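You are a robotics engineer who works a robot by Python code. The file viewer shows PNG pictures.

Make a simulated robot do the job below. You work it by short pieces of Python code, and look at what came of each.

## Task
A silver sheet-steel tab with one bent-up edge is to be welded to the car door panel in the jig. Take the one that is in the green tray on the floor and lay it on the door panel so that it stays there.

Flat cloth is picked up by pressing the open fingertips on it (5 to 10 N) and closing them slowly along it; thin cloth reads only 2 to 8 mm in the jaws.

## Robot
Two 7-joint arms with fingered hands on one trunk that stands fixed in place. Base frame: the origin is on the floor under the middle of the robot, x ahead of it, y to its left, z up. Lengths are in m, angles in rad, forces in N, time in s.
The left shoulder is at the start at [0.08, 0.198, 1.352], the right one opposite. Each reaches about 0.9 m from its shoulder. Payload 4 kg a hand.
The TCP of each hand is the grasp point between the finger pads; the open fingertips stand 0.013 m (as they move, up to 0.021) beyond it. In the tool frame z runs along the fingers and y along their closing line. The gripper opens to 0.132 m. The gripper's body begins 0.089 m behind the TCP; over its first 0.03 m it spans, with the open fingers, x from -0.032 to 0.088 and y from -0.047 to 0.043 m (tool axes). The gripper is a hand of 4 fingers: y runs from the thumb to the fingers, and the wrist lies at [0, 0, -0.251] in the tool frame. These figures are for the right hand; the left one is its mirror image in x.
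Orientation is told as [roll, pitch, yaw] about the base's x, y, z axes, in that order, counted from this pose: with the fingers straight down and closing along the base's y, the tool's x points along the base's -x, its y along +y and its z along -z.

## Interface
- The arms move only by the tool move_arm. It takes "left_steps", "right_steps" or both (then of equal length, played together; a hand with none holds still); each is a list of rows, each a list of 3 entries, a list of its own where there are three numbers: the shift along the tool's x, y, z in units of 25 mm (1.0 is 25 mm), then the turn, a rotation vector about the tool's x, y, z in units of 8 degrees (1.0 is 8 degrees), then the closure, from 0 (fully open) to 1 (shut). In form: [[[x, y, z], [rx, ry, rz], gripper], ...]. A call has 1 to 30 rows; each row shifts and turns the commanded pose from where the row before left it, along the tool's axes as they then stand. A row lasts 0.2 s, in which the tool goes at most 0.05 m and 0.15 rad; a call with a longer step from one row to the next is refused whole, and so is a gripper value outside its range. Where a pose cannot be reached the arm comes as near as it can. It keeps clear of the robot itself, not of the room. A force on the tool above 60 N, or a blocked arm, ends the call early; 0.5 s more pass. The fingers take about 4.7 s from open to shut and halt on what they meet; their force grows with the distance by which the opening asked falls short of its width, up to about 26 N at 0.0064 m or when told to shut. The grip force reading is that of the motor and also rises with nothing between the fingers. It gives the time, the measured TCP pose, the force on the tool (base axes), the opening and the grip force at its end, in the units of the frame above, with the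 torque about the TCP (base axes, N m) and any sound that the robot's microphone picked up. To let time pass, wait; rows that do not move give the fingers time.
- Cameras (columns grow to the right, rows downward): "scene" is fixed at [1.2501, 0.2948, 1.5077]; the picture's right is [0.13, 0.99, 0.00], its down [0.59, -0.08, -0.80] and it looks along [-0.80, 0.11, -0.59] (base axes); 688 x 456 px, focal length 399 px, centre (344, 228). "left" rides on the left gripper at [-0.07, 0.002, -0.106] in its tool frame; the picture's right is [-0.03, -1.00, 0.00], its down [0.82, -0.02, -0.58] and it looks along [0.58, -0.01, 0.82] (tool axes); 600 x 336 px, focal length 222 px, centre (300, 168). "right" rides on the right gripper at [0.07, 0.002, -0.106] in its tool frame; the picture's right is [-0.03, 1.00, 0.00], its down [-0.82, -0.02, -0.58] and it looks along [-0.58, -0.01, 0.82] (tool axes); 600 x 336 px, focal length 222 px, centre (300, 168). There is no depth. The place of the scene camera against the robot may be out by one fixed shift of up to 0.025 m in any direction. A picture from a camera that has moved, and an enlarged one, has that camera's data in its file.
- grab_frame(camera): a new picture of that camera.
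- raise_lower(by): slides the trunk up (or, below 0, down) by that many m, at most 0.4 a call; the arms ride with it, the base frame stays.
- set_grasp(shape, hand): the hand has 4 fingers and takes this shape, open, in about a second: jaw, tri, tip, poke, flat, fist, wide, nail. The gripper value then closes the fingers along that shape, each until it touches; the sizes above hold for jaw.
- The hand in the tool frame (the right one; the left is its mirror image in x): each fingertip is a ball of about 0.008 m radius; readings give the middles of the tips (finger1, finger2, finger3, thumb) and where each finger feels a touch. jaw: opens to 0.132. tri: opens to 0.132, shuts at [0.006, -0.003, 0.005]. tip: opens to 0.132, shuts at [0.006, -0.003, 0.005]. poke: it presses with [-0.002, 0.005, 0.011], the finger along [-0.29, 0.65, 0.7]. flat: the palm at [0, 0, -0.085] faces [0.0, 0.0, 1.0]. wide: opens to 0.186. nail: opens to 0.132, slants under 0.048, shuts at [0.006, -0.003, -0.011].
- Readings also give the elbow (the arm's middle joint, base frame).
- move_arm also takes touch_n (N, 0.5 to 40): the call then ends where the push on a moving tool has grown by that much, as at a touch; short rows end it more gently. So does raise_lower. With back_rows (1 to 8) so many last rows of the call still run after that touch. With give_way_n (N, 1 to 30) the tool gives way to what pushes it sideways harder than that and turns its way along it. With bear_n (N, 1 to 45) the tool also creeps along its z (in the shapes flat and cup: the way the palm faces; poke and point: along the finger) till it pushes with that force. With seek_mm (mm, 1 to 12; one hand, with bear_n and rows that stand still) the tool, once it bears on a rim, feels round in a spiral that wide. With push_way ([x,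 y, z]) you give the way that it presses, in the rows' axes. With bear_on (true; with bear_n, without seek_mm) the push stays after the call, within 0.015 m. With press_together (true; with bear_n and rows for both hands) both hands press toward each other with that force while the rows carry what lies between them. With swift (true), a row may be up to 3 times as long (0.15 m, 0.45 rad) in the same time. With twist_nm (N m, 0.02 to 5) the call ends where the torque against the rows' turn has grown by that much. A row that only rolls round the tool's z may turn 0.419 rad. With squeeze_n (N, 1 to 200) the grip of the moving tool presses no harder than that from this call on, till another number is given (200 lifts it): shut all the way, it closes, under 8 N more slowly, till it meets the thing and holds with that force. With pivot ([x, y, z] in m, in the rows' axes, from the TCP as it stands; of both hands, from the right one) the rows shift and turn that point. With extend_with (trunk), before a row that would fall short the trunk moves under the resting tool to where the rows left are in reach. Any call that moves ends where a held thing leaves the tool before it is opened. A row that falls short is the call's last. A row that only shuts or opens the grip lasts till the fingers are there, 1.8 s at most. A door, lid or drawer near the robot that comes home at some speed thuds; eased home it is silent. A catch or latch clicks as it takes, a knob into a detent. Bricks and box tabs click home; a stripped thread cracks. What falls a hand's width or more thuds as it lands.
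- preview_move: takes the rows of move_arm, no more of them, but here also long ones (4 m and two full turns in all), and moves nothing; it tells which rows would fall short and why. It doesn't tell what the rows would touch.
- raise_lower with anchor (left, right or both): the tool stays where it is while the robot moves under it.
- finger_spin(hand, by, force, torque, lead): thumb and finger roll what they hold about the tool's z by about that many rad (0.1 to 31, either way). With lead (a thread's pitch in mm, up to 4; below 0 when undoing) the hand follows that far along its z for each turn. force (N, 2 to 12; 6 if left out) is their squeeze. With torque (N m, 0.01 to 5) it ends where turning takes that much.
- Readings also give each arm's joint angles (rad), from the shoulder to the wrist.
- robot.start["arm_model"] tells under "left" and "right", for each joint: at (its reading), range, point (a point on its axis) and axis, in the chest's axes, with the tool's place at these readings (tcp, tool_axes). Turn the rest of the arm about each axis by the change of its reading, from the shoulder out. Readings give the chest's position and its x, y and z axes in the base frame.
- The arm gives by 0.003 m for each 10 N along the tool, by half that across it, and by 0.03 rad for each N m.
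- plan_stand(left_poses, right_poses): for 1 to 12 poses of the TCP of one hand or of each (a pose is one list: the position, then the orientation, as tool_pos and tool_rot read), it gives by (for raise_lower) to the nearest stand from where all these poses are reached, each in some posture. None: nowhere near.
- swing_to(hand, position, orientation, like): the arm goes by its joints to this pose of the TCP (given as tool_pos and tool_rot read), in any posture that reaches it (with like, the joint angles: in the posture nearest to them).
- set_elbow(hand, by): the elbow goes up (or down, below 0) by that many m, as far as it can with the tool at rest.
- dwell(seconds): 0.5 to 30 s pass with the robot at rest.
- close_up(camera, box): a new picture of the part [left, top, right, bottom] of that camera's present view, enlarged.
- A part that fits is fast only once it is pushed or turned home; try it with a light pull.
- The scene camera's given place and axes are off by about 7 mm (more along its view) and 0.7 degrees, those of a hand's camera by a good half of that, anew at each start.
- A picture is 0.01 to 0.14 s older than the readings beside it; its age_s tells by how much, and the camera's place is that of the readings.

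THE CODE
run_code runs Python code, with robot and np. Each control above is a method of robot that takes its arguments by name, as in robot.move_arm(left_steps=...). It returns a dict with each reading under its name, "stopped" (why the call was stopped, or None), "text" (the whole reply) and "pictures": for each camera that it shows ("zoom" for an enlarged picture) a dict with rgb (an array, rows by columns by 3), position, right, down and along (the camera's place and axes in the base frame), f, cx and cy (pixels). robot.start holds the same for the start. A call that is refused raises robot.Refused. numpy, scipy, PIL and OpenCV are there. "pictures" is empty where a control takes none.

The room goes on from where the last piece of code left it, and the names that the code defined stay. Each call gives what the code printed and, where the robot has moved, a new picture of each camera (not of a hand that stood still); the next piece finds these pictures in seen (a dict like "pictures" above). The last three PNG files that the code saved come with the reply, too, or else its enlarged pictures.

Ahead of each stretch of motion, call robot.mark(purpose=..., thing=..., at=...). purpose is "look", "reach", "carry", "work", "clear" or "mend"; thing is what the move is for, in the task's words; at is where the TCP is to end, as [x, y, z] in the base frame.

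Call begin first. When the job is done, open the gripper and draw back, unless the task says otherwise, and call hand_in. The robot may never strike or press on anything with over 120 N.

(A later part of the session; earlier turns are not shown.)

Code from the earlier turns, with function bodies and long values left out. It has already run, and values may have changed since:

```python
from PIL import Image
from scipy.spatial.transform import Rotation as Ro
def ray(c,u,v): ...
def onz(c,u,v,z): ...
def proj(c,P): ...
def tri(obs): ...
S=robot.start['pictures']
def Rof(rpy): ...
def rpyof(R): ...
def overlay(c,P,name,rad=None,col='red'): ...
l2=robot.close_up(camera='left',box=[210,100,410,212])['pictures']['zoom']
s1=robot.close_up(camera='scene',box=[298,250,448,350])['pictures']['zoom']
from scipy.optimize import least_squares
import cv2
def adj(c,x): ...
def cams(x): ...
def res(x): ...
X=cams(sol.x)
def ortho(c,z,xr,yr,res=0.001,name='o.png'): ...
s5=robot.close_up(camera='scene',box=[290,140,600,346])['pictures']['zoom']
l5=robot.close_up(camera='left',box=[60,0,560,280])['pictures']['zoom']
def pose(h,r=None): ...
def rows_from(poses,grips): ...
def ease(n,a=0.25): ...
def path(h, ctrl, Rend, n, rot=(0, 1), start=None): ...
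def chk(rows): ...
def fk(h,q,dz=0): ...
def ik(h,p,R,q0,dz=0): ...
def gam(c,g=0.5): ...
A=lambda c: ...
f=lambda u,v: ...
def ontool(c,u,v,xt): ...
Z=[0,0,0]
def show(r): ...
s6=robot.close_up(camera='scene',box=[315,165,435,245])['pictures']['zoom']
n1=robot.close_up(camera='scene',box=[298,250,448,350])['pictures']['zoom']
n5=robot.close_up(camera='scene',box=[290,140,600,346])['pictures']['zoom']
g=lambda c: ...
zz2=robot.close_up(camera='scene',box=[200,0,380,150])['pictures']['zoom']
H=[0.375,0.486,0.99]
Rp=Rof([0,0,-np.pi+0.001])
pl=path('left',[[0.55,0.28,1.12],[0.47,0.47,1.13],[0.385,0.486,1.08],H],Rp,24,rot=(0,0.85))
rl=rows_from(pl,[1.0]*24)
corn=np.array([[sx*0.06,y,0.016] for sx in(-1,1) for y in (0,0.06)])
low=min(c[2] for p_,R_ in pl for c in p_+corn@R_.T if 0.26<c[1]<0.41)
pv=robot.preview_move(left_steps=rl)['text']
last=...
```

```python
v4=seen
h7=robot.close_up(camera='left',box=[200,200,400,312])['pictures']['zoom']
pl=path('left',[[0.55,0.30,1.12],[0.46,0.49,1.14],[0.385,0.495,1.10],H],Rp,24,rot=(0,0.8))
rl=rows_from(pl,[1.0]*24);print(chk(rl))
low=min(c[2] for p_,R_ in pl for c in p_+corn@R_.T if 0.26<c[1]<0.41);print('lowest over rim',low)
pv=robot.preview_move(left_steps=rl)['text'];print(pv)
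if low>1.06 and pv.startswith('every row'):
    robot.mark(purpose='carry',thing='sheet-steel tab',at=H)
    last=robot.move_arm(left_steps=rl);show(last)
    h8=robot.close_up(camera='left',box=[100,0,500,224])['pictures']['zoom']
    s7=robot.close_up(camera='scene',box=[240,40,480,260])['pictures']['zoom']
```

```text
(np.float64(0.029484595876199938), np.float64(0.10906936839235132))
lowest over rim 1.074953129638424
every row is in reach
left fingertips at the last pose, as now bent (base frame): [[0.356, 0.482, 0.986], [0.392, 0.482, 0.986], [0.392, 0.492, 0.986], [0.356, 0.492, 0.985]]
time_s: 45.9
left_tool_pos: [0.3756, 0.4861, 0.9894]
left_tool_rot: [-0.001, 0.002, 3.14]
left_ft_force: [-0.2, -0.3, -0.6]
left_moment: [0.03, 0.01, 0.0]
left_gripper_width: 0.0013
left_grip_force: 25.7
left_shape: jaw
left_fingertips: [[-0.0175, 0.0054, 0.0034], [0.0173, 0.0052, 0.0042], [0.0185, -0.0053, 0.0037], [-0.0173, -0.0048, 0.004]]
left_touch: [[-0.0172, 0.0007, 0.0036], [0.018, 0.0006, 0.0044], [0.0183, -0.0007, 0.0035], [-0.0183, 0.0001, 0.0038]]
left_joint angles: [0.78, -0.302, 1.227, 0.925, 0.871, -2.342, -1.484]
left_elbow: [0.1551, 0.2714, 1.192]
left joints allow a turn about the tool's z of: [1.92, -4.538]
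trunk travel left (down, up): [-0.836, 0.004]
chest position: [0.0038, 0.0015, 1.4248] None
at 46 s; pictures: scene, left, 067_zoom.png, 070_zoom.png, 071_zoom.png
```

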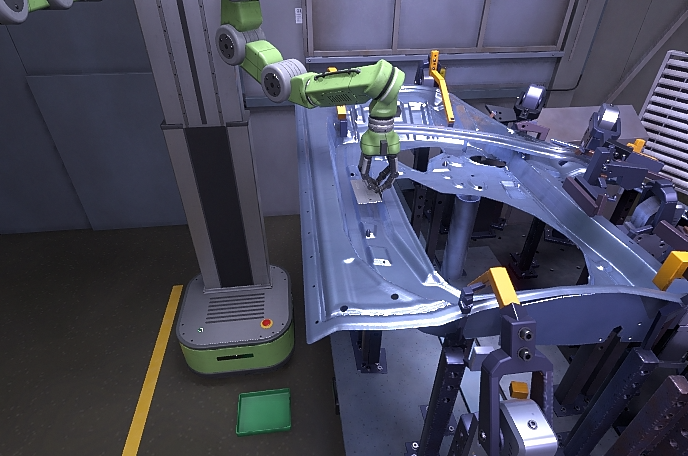

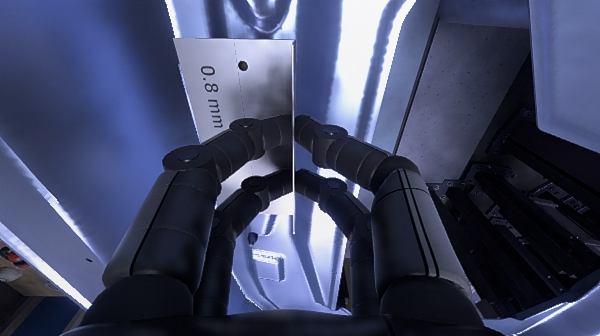

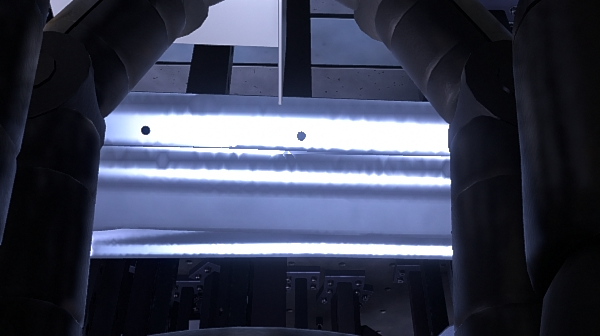

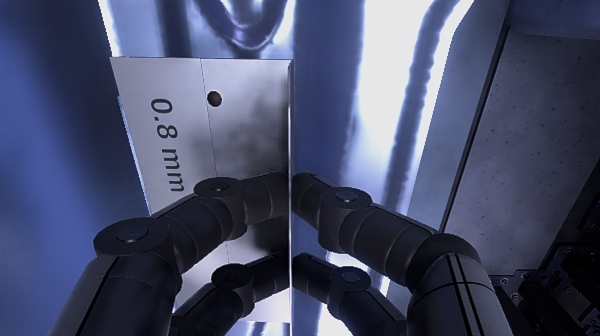

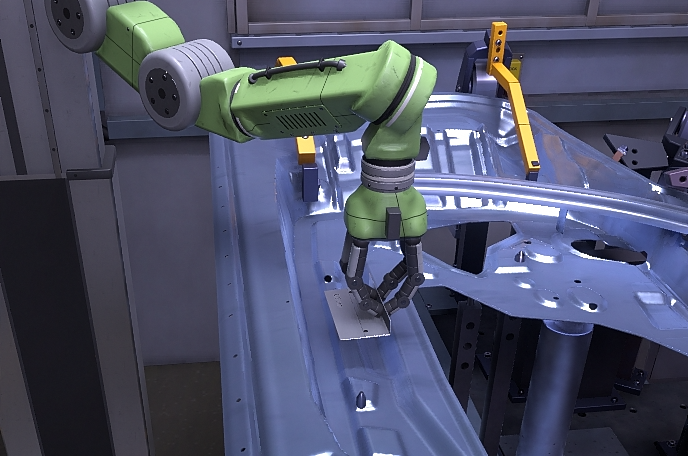

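```python
h9=robot.close_up(camera='left',box=[215,200,365,300])['pictures']['zoom']
Sx=lambda c:adj(c,X['s'])
print('oval end',tri([(A(h8),254,51),(Sx(s6),284,165)]))
# lines along x: intersect the hand camera's ray with the plane of the same line in the scene picture
def linehit(uv,a,b):
    o,d1=ray(Sx(s6),*a);_,d2=ray(Sx(s6),*b);n=np.cross(d1,d2);p_,d=ray(A(h8),*uv);return p_+d*((o-p_)@n)/(d@n)
print('gutter step foot',linehit((156,30),(206,150),(232,260)))
print('gutter step top',linehit((187,30),(224,150),(249,260)))
print('slope foot',linehit((298,60),(332,170),(358,260)))
print('slope top',linehit((360,60),(382,170),(410,260)))
print('lip top',linehit((415,60),(442,170),(483,270)))
print('edge',linehit((456,60),(470,170),(518,270)))
ortho(Sx(s6),0.915,(0.2,0.56),(0.38,0.58),res=0.0005,name='o1.png')
ortho(A(seen['left']),0.915,(0.2,0.56),(0.38,0.58),res=0.0005,name='o2.png')
ortho(A(l5),0.915,(0.2,0.56),(0.38,0.58),res=0.0005,name='o3.png')
Image.fromarray(np.hstack([np.array(Image.open(n)) for n in('o1.png','o2.png','o3.png')])).save('a.png')
import os
for n in('o1.png','o2.png','o3.png'): os.remove(n)
Image.fromarray(h9['rgb']).save('b.png')
```

```text
oval end (array([0.3171, 0.4669, 0.9228]), [array([0.2, 0. ]), array([-0.2,  0.1])])
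gutter step foot [0.3098 0.4289 0.9344]
gutter step top [0.3098 0.4392 0.9265]
slope foot [0.3191 0.4865 0.9325]
slope top [0.32   0.516  0.9149]
lip top [0.317  0.5336 0.9425]
edge [0.3219 0.5766 0.8787]
at 46 s; pictures: a.png, b.png
```

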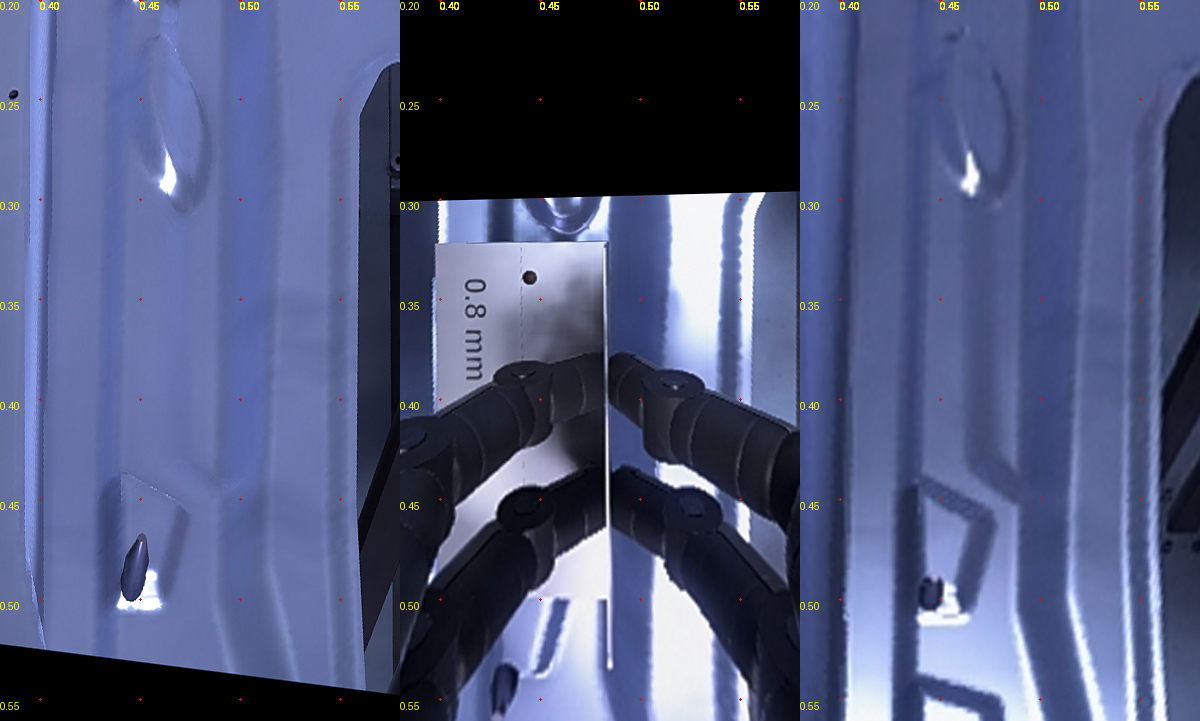

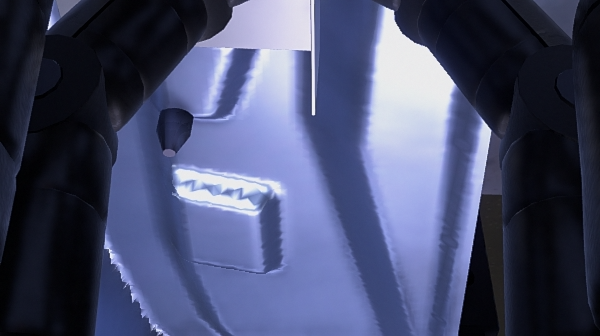

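```python
robot.mark(purpose='carry',thing='sheet-steel tab',at=[0.383,0.485,0.94])
pl=path('left',[[0.383,0.485,0.975],[0.383,0.485,0.953]],Rp,8)
p0,R0_=pose('left')
zs=[0.985,0.980,0.975,0.970,0.965,0.960,0.956,0.952,0.949]+list(np.arange(0.947,0.922,-0.002))
pl=[(p0,R0_)]+[(np.r_[p0[:2]+(np.array([0.383,0.485])-p0[:2])*min(1,(i+1)/6),z],R0_) for i,z in enumerate(zs)]
rl=rows_from(pl,[1.0]*len(zs))
last=robot.move_arm(left_steps=rl,touch_n=2.5);show(last)
h10=robot.close_up(camera='left',box=[100,0,500,260])['pictures']['zoom']
s8=robot.close_up(camera='scene',box=[325,170,415,240])['pictures']['zoom']
```

```text
time_s: 48.8
left_tool_pos: [0.381, 0.4869, 0.9474]
left_tool_rot: [0.001, 0.003, 3.14]
left_ft_force: [0.3, -0.5, 1.2]
left_moment: [-0.02, -0.09, -0.03]
left_gripper_width: 0.0012
left_grip_force: 25.3
left_shape: jaw
left_fingertips: [[-0.0175, 0.0054, 0.0034], [0.0175, 0.0042, 0.0046], [0.0183, -0.0059, 0.004], [-0.0173, -0.0048, 0.004]]
left_touch: [[-0.0188, 0.0003, 0.0043], [0.0191, -0.0002, 0.005], [0.0194, -0.0008, 0.0026], [-0.0183, -0.0005, 0.0027]]
left_joint angles: [0.771, -0.253, 1.094, 0.925, 0.78, -2.196, -1.567]
left_elbow: [0.1571, 0.2737, 1.1762]
left joints allow a turn about the tool's z of: [1.571, -4.712]
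trunk travel left (down, up): [-0.835, 0.005]
chest position: [0.0038, 0.0015, 1.4248]
stopped in row 12 (left hand): the force on the tool changed by as much as was asked; the commanded pose now lies on the row's line, as far along as the tool got stopped in row 12 (left hand): the force on the tool changed by as much as was asked; the commanded pose now lies on the row's line, as far along as the tool got
at 49 s; pictures: scene, left, 075_zoom.png, 076_zoom.png
```

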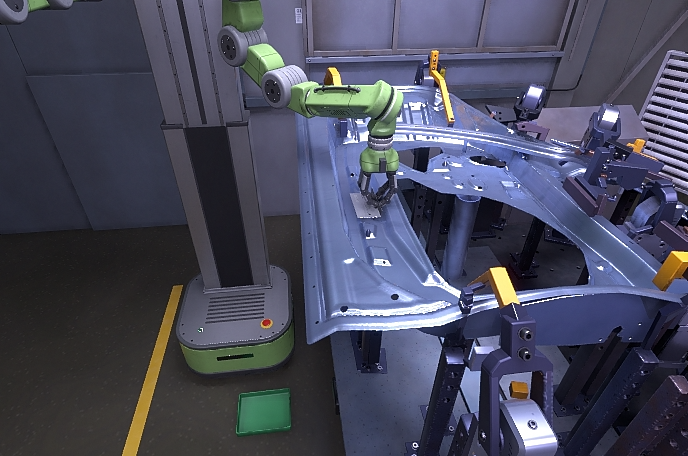

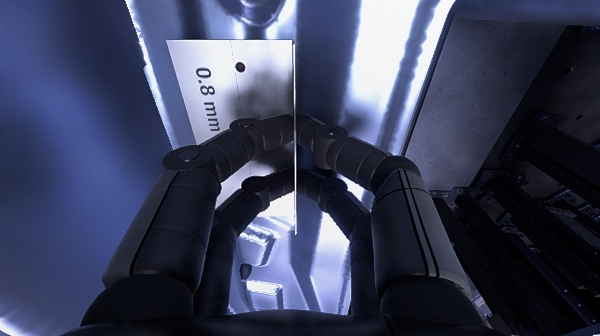

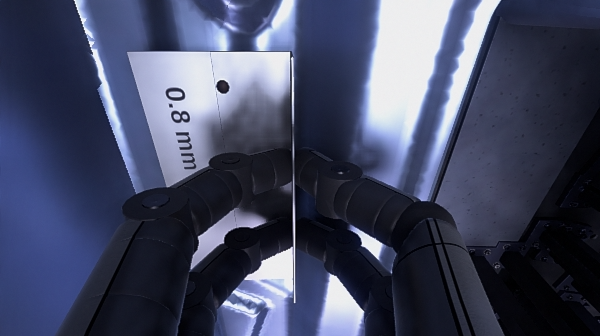

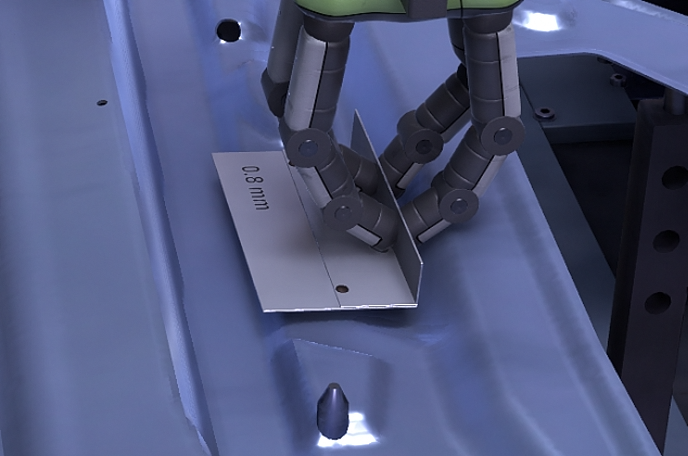

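```python
p,R=pose('left')
ha=robot.close_up(camera='left',box=[155,20,315,110])['pictures']['zoom']
hb=robot.close_up(camera='left',box=[215,195,365,300])['pictures']['zoom']
def fit_tab(obs,x0):
    def r(x):
        Q=Ro.from_rotvec(x[3:]).as_matrix()
        return np.concatenate([(proj(c,x[:3]+Q@np.array(m))-[u,v])*w for c,m,u,v,w in obs])
    s=least_squares(r,x0,x_scale=0.01);return s.x,np.round(s.fun,1)
obs=[(A(h10),[-.06,-.06,0],127,52,1),(A(h10),[-.06,0,0],289.5,52,1),(A(h10),[-.06,0,.019],292,57,1),(A(h10),[.06,0,0],292,280,1),(A(h10),[.06,0,.019],295,302,1),(A(h10),[-.048,-.0265,0],223,87,1)]
print(fit_tab(obs,np.r_[p,0,0,0]))
obs2=[(Sx(s8),[-.06,-.06,0],212,153,1),(Sx(s8),[.06,-.06,0],263,310,1),(Sx(s8),[.06,0,0],416,305,1),(Sx(s8),[.06,0,.019],422,263,1),(Sx(s8),[-.06,0,.019],356,108,1),(Sx(s8),[.048,-.0265,0],342,289,1)]
print(fit_tab(obs2,np.r_[p,0,0,0]));print(fit_tab(obs+obs2,np.r_[p,0,0,0]))
print('pin tip',tri([(A(h9),169,153),(Sx(s6),307,366),(A(l2),195,165)]))
```

```text
(array([ 0.3816,  0.4836,  0.9305, -0.0795, -0.0418,  0.0194]), array([-0.3,  0.4, -0.1,  0.5,  0.2, -0.7,  0.3, -1.5, -0.7,  1.2,  0.5,
        0. ]))
(array([ 0.3804,  0.4863,  0.9284, -0.0554, -0.0197,  0.0198]), array([-0.2, -0.8, -0.1,  0.2,  0.1, -0.6, -0.5, -0.4,  0.2,  0.7,  0.5,
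        0.9]))
(array([ 0.3816,  0.4848,  0.9297, -0.0635, -0.0199,  0.0295]), array([ 2.6,  2.4,  1.6,  0.8,  1.3,  1.1,  3.3, -3.9,  2. , -1.2,  2.7,
        0.8, -4.3, -1.8, -1.4, -0.7, -1.2, -1.4, -1.5, -1.2, -3.6, -0.2,
       -1.1,  0.1]))
pin tip (array([0.511 , 0.4413, 0.9491]), [array([ 5.3, -1.4]), array([-1.5, -4.2]), array([ 2.1, -2.4])])
at 49 s; pictures: 078_zoom.png, 079_zoom.png
```

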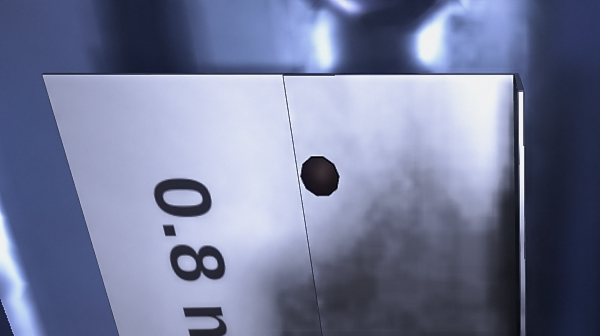

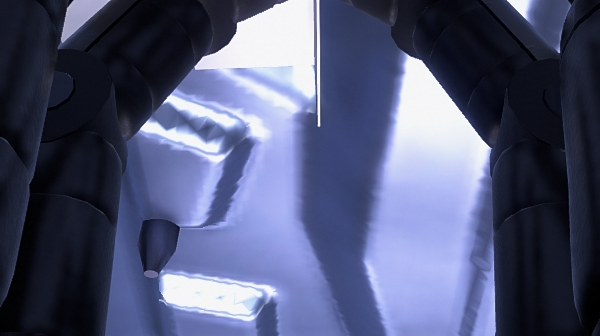

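```python
L2=A(l2)
for n,o in dict(padbase=[(A(hb),260,124),(L2,151,203)],padtop=[(A(hb),224,152),(L2,169,197)],padfar=[(A(hb),224,224),(A(h9),235,116),(L2,164,133)],kinkL=[(A(hb),302,228),(A(h9),303,122),(L2,128,143)],kinkR=[(A(hb),366,258),(A(h9),364,150),(L2,94,155)],ledge=[(A(hb),305,112),(L2,133,210)],oval=[(A(h8),254,51),(A(h10),253,36)]).items():
    print(n,tri(o))
ims=[]
for c in (Sx(s6),A(seen['left']),A(h8),A(l5)):
    ortho(c,0.926,(0.26,0.62),(0.39,0.57),res=0.0005,name='t.png');ims.append(np.array(Image.open('t.png')))
os.remove('t.png');Image.fromarray(np.hstack(ims)).save('a.png')
Image.fromarray(l2['rgb'][40:336,30:330]).resize((900,888),Image.BICUBIC).save('b.png')
```

```text
padbase (array([0.4681, 0.4722, 0.9302]), [array([5.6, 0.9]), array([2.4, 0.3])])
padtop (array([0.4756, 0.4612, 0.9336]), [array([1., 0.]), array([0.4, 0.1])])
padfar (array([0.5184, 0.4594, 0.9293]), [array([5.4, 1.1]), array([3.4, 0.3]), array([5. , 0.7])])
kinkL (array([0.514 , 0.4825, 0.9336]), [array([0.9, 3.5]), array([ 1.5, -2.6]), array([ 1.4, -0.1])])
kinkR (array([0.512 , 0.5016, 0.9446]), [array([1.2, 6.5]), array([-2. , -5.9]), array([-0.6, -0.3])])
ledge (array([0.4626, 0.4842, 0.9304]), [array([5.1, 1. ]), array([2.2, 0.1])])
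oval (array([0.3192, 0.4634, 0.8908]), [array([ 0.4, -0.7]), array([-0.4,  0.8])])
at 49 s; pictures: a.png, b.png
```

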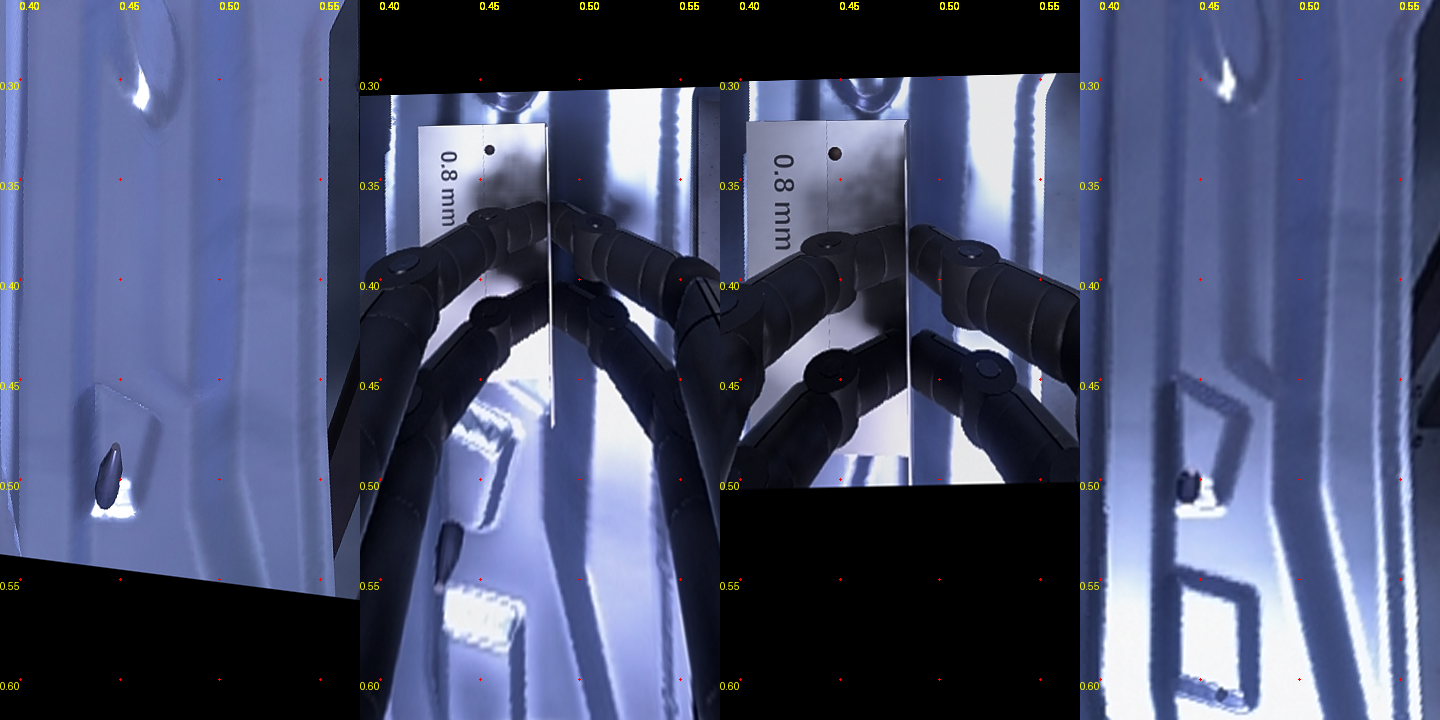

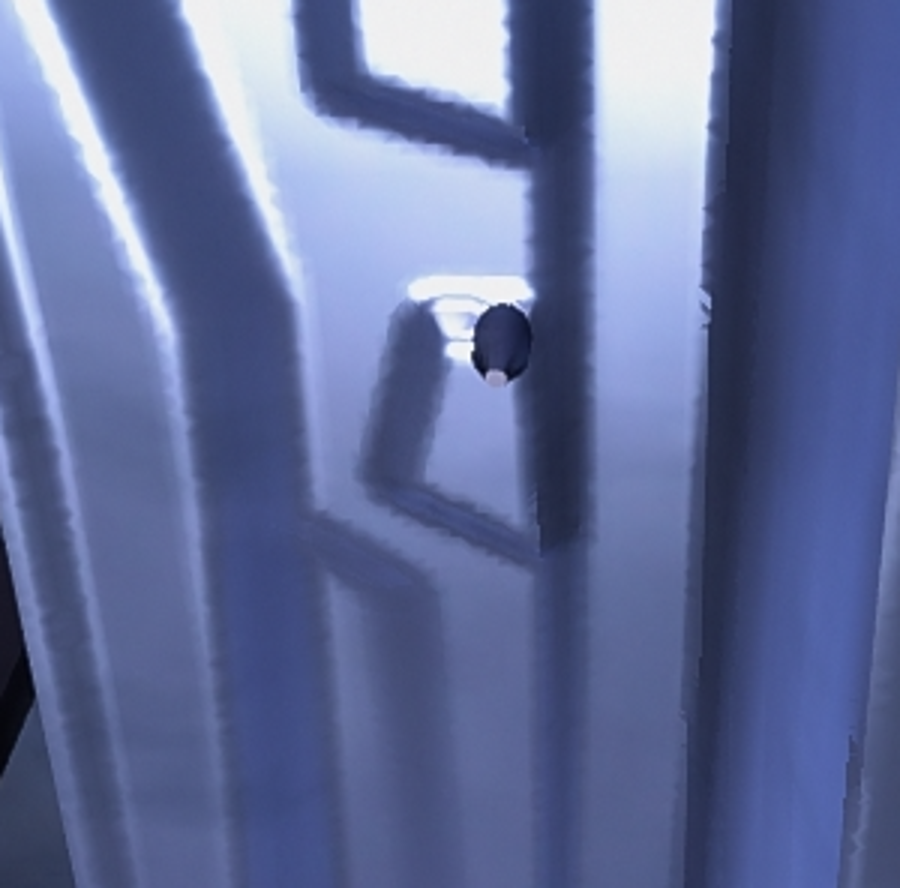

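```python
robot.mark(purpose='carry',thing='sheet-steel tab',at=[0.381,0.487,0.942])
rl=[[[0,0,0.0008/0.025],[0,0.01/np.radians(8),0],1.0]]*4+[[[0,0,0.001/0.025],Z,1.0]]*6
last=robot.move_arm(left_steps=rl,touch_n=2.5);show(last)
h11=robot.close_up(camera='left',box=[100,0,500,260])['pictures']['zoom']
s9=robot.close_up(camera='scene',box=[325,170,415,240])['pictures']['zoom']
```

```text
time_s: 50.1
left_tool_pos: [0.3814, 0.4869, 0.9469]
left_tool_rot: [0.004, 0.027, 3.137]
left_ft_force: [-0.1, -0.6, 0.3]
left_moment: [-0.05, -0.03, -0.03]
left_gripper_width: 0.0011
left_grip_force: 26.2
left_shape: jaw
left_fingertips: [[-0.0175, 0.0054, 0.0034], [0.0175, 0.0042, 0.0046], [0.0183, -0.0059, 0.004], [-0.0173, -0.0048, 0.004]]
left_touch: [[-0.0189, 0.0009, 0.0035], [0.0178, -0.0003, 0.0042], [0.0201, -0.0013, 0.0042], [-0.0179, 0.0003, 0.0029]]
left_joint angles: [0.78, -0.265, 1.091, 0.942, 0.785, -2.176, -1.588]
left_elbow: [0.1534, 0.2715, 1.1744]
left joints allow a turn about the tool's z of: [1.571, -4.712]
trunk travel left (down, up): [-0.835, 0.005]
chest position: [0.0037, 0.0015, 1.4248]
stopped in row 4 (left hand): the force on the tool changed by as much as was asked; the commanded pose now lies on the row's line, as far along as the tool got stopped in row 4 (left hand): the force on the tool changed by as much as was asked; the commanded pose now lies on the row's line, as far along as the tool got
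at 50 s; pictures: scene, 081_zoom.png, 082_zoom.png
```

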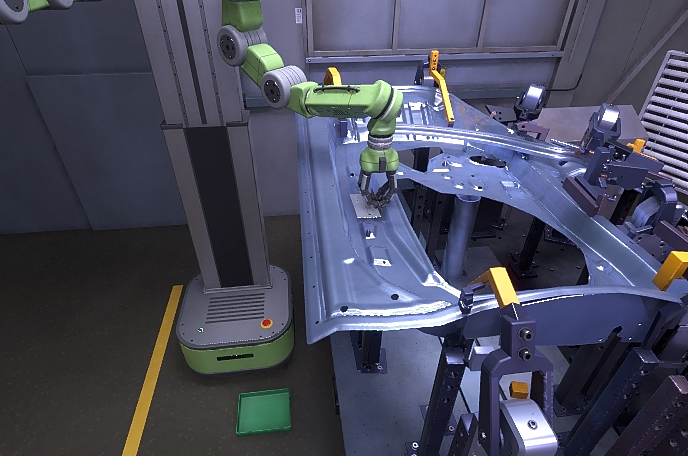

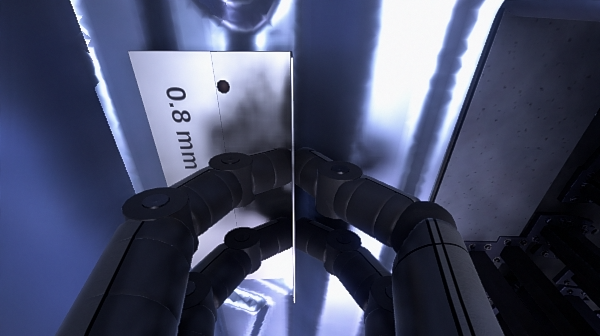

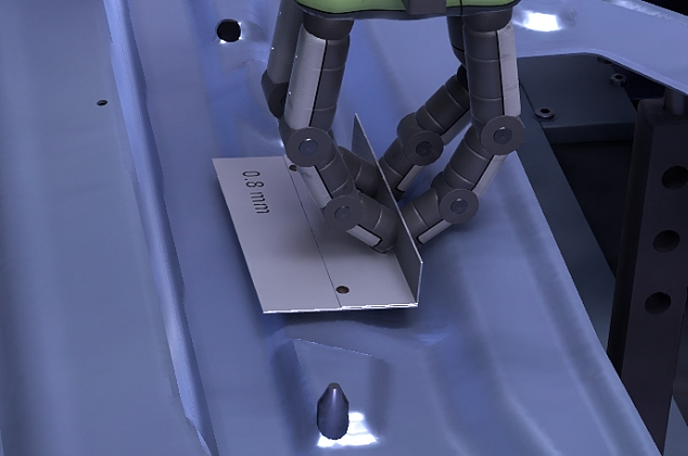

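```python
robot.mark(purpose='clear',thing='sheet-steel tab',at=[0.381,0.487,0.947])
last=robot.move_arm(left_steps=[[Z,Z,0.895]]);show(last)
h12=robot.close_up(camera='left',box=[100,0,500,260])['pictures']['zoom']
s10=robot.close_up(camera='scene',box=[325,170,415,240])['pictures']['zoom']
```

```text
time_s: 51.6
left_tool_pos: [0.3821, 0.4831, 0.9504]
left_tool_rot: [0.001, 0.027, 3.138]
left_ft_force: [0.3, -7.6, 6.5]
left_mean force: [-0.36, -2.82, 2.27]
left_moment: [0.0, 0.02, 0.02]
left_gripper_width: 0.0162
left_grip_force: 0.1
left_shape: jaw
left_fingertips: [[-0.0179, 0.0161, 0.0042], [0.0173, 0.0152, 0.005], [0.0181, -0.0127, 0.0041], [-0.018, -0.013, 0.0041]]
left_touch: [-, -, [0.0187, -0.0166, 0.0108], [-0.0148, -0.0146, 0.0125]]
left_joint angles: [0.777, -0.269, 1.098, 0.942, 0.787, -2.182, -1.581]
left_elbow: [0.1505, 0.2732, 1.1782]
left joints allow a turn about the tool's z of: [1.571, -4.712]
trunk travel left (down, up): [-0.835, 0.005]
chest position: [0.0041, -0.0017, 1.4261] None
at 52 s; pictures: scene, left, 085_zoom.png, 086_zoom.png
```

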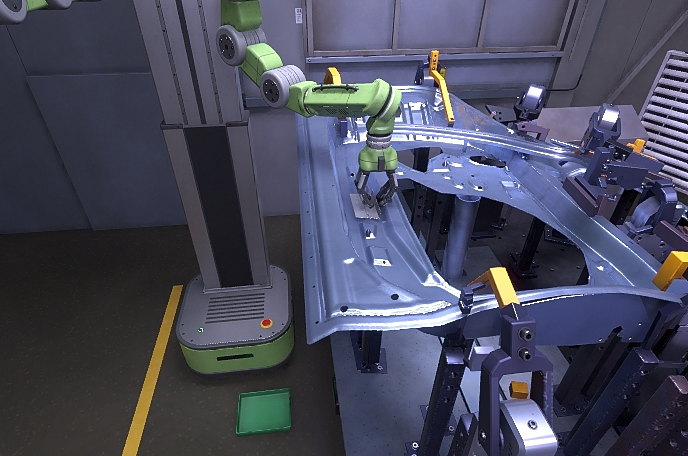

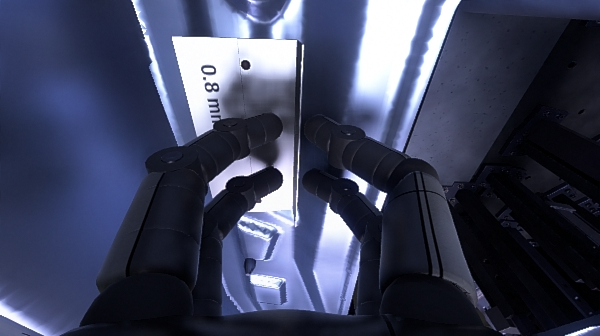

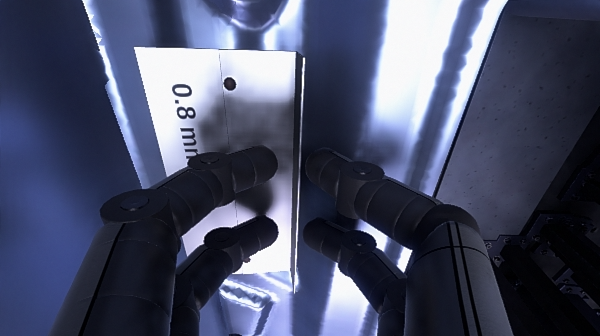

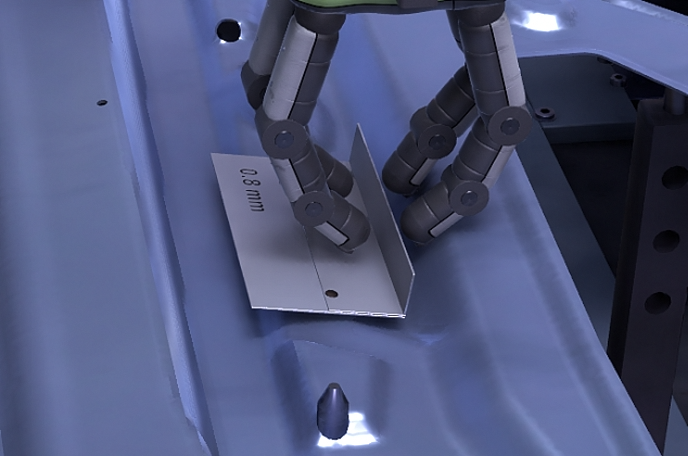

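```python
E=[0.41,0.49,1.10]
robot.mark(purpose='clear',thing='sheet-steel tab',at=E)
p,R=pose('left')
pl=path('left',[p+[0,-0.003,0.06],p+[0,0,0.10],E],R,14)
rl=rows_from(pl,[0.895]*4+list(np.linspace(0.85,0.45,10)))
pv=robot.preview_move(left_steps=rl)['text'];print(pv)
if pv.startswith('every row'):
    last=robot.move_arm(left_steps=rl);show(last)
    h13=robot.close_up(camera='left',box=[170,0,400,130])['pictures']['zoom']
    s11=robot.close_up(camera='scene',box=[325,170,415,240])['pictures']['zoom']
```

```text
every row is in reach
left fingertips at the last pose, as now bent (base frame): [[0.391, 0.478, 1.092], [0.427, 0.478, 1.093], [0.427, 0.506, 1.094], [0.391, 0.506, 1.093]]
time_s: 54.9
left_tool_pos: [0.4081, 0.4918, 1.0975]
left_tool_rot: [0.003, 0.033, 3.14]
left_ft_force: [0.1, 0.2, 0.6]
left_moment: [0.02, -0.02, -0.02]
left_gripper_width: 0.0726
left_grip_force: 0.2
left_shape: jaw
left_fingertips: [[-0.0181, 0.0444, 0.0049], [0.0186, 0.0432, 0.006], [0.0178, -0.0438, 0.0064], [-0.0185, -0.0444, 0.005]]
left_joint angles: [0.752, -0.192, 1.536, 0.656, 1.091, -2.599, -1.251]
left_elbow: [0.181, 0.2943, 1.2581]
left joints allow a turn about the tool's z of: [1.92, -4.363]
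trunk travel left (down, up): [-0.835, 0.005]
chest position: [0.0045, 0.0012, 1.4255] None
at 55 s; pictures: scene, left, 090_zoom.png, 091_zoom.png
```

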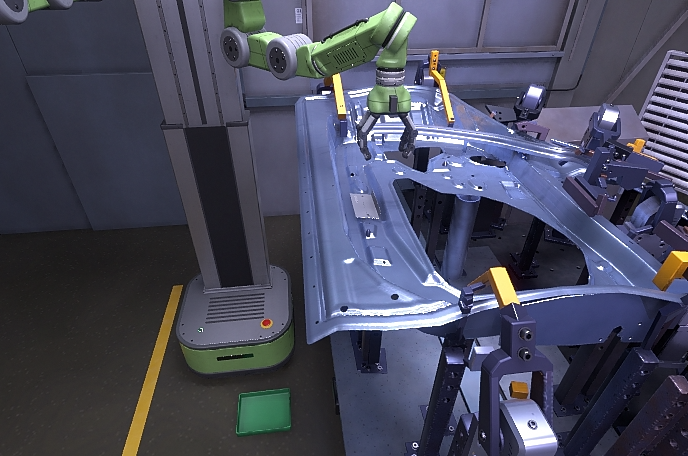

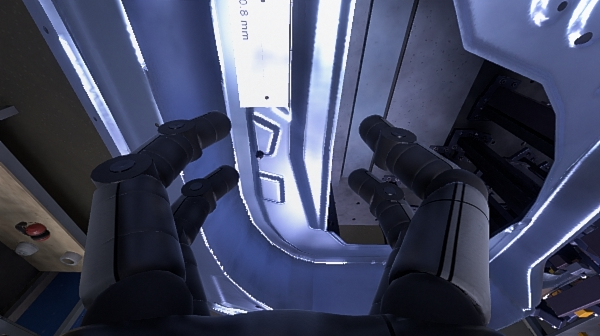

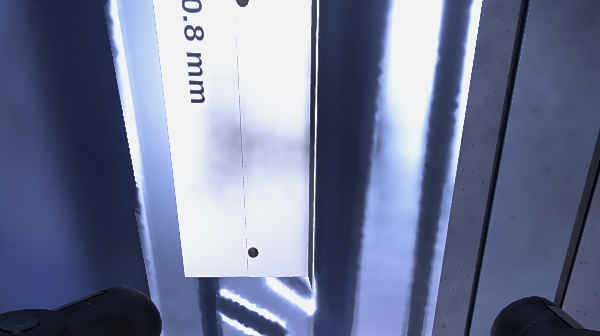

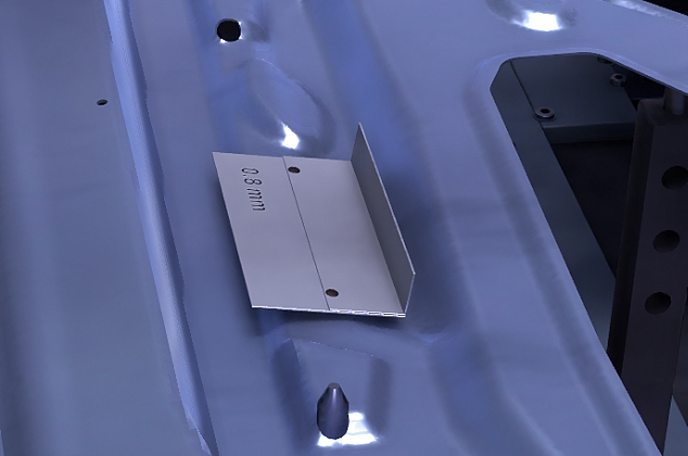

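```python
last=robot.dwell(seconds=3)
s12=robot.close_up(camera='scene',box=[325,170,415,240])['pictures']['zoom']
print(cv2.phaseCorrelate(g(s11)[110:330,200:430].copy(),g(s12)[110:330,200:430].copy()))
c=Sx(s12)
x,e=fit_tab([(c,[-.06,-.06,0],213,152,1),(c,[.06,-.06,0],252,307,1),(c,[.06,0,0],404,314,1),(c,[.06,0,.019],415,274,1),(c,[-.06,0,.019],360,122,1),(c,[-.06,0,0],351,161,1),(c,[.048,-.0265,0],333,293,1),(c,[-.048,-.0265,0],294,170,1)],np.r_[0.38,0.48,0.93,0,0,0]);print(x,np.degrees(x[3:]),e)
t2=robot.close_up(camera='scene',box=[215,375,315,445])['pictures']['zoom']
```

```text
((-0.015072769954898035, 0.4966487575062928), 0.9847393415239122)
[ 0.3784  0.4846  0.9217 -0.1426 -0.0306 -0.0172] [-8.1717 -1.7561 -0.9845] [-0.4 -0.5  0.7 -0.9  0.6  0.8 -1.  -0.8 -0.6 -0.5  0.3 -0.1 -0.3  1.2
  0.7  0.9]
at 58 s; pictures: scene, 094_zoom.png, 095_zoom.png
```

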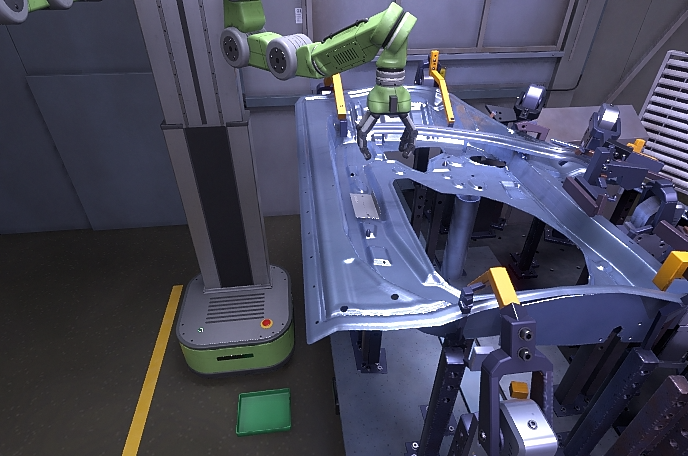

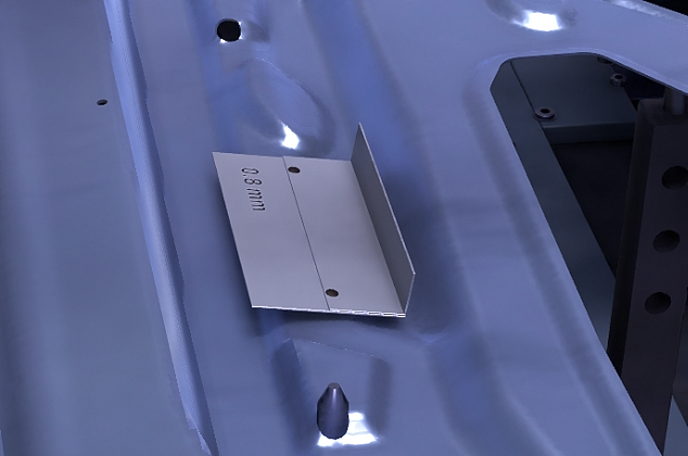

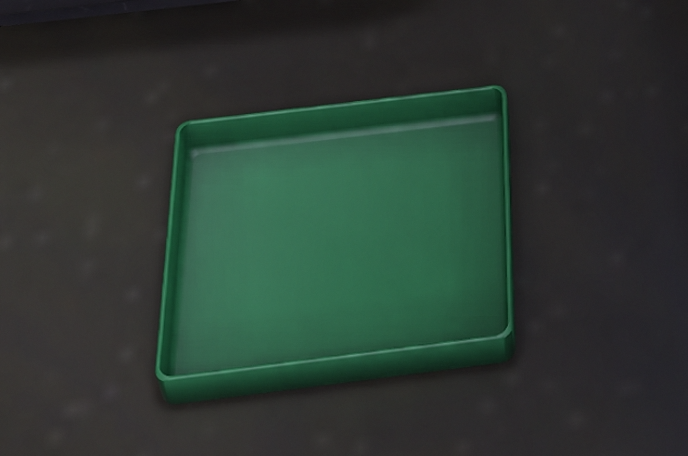

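Request:
hand_in()

```text
Handed in.
```

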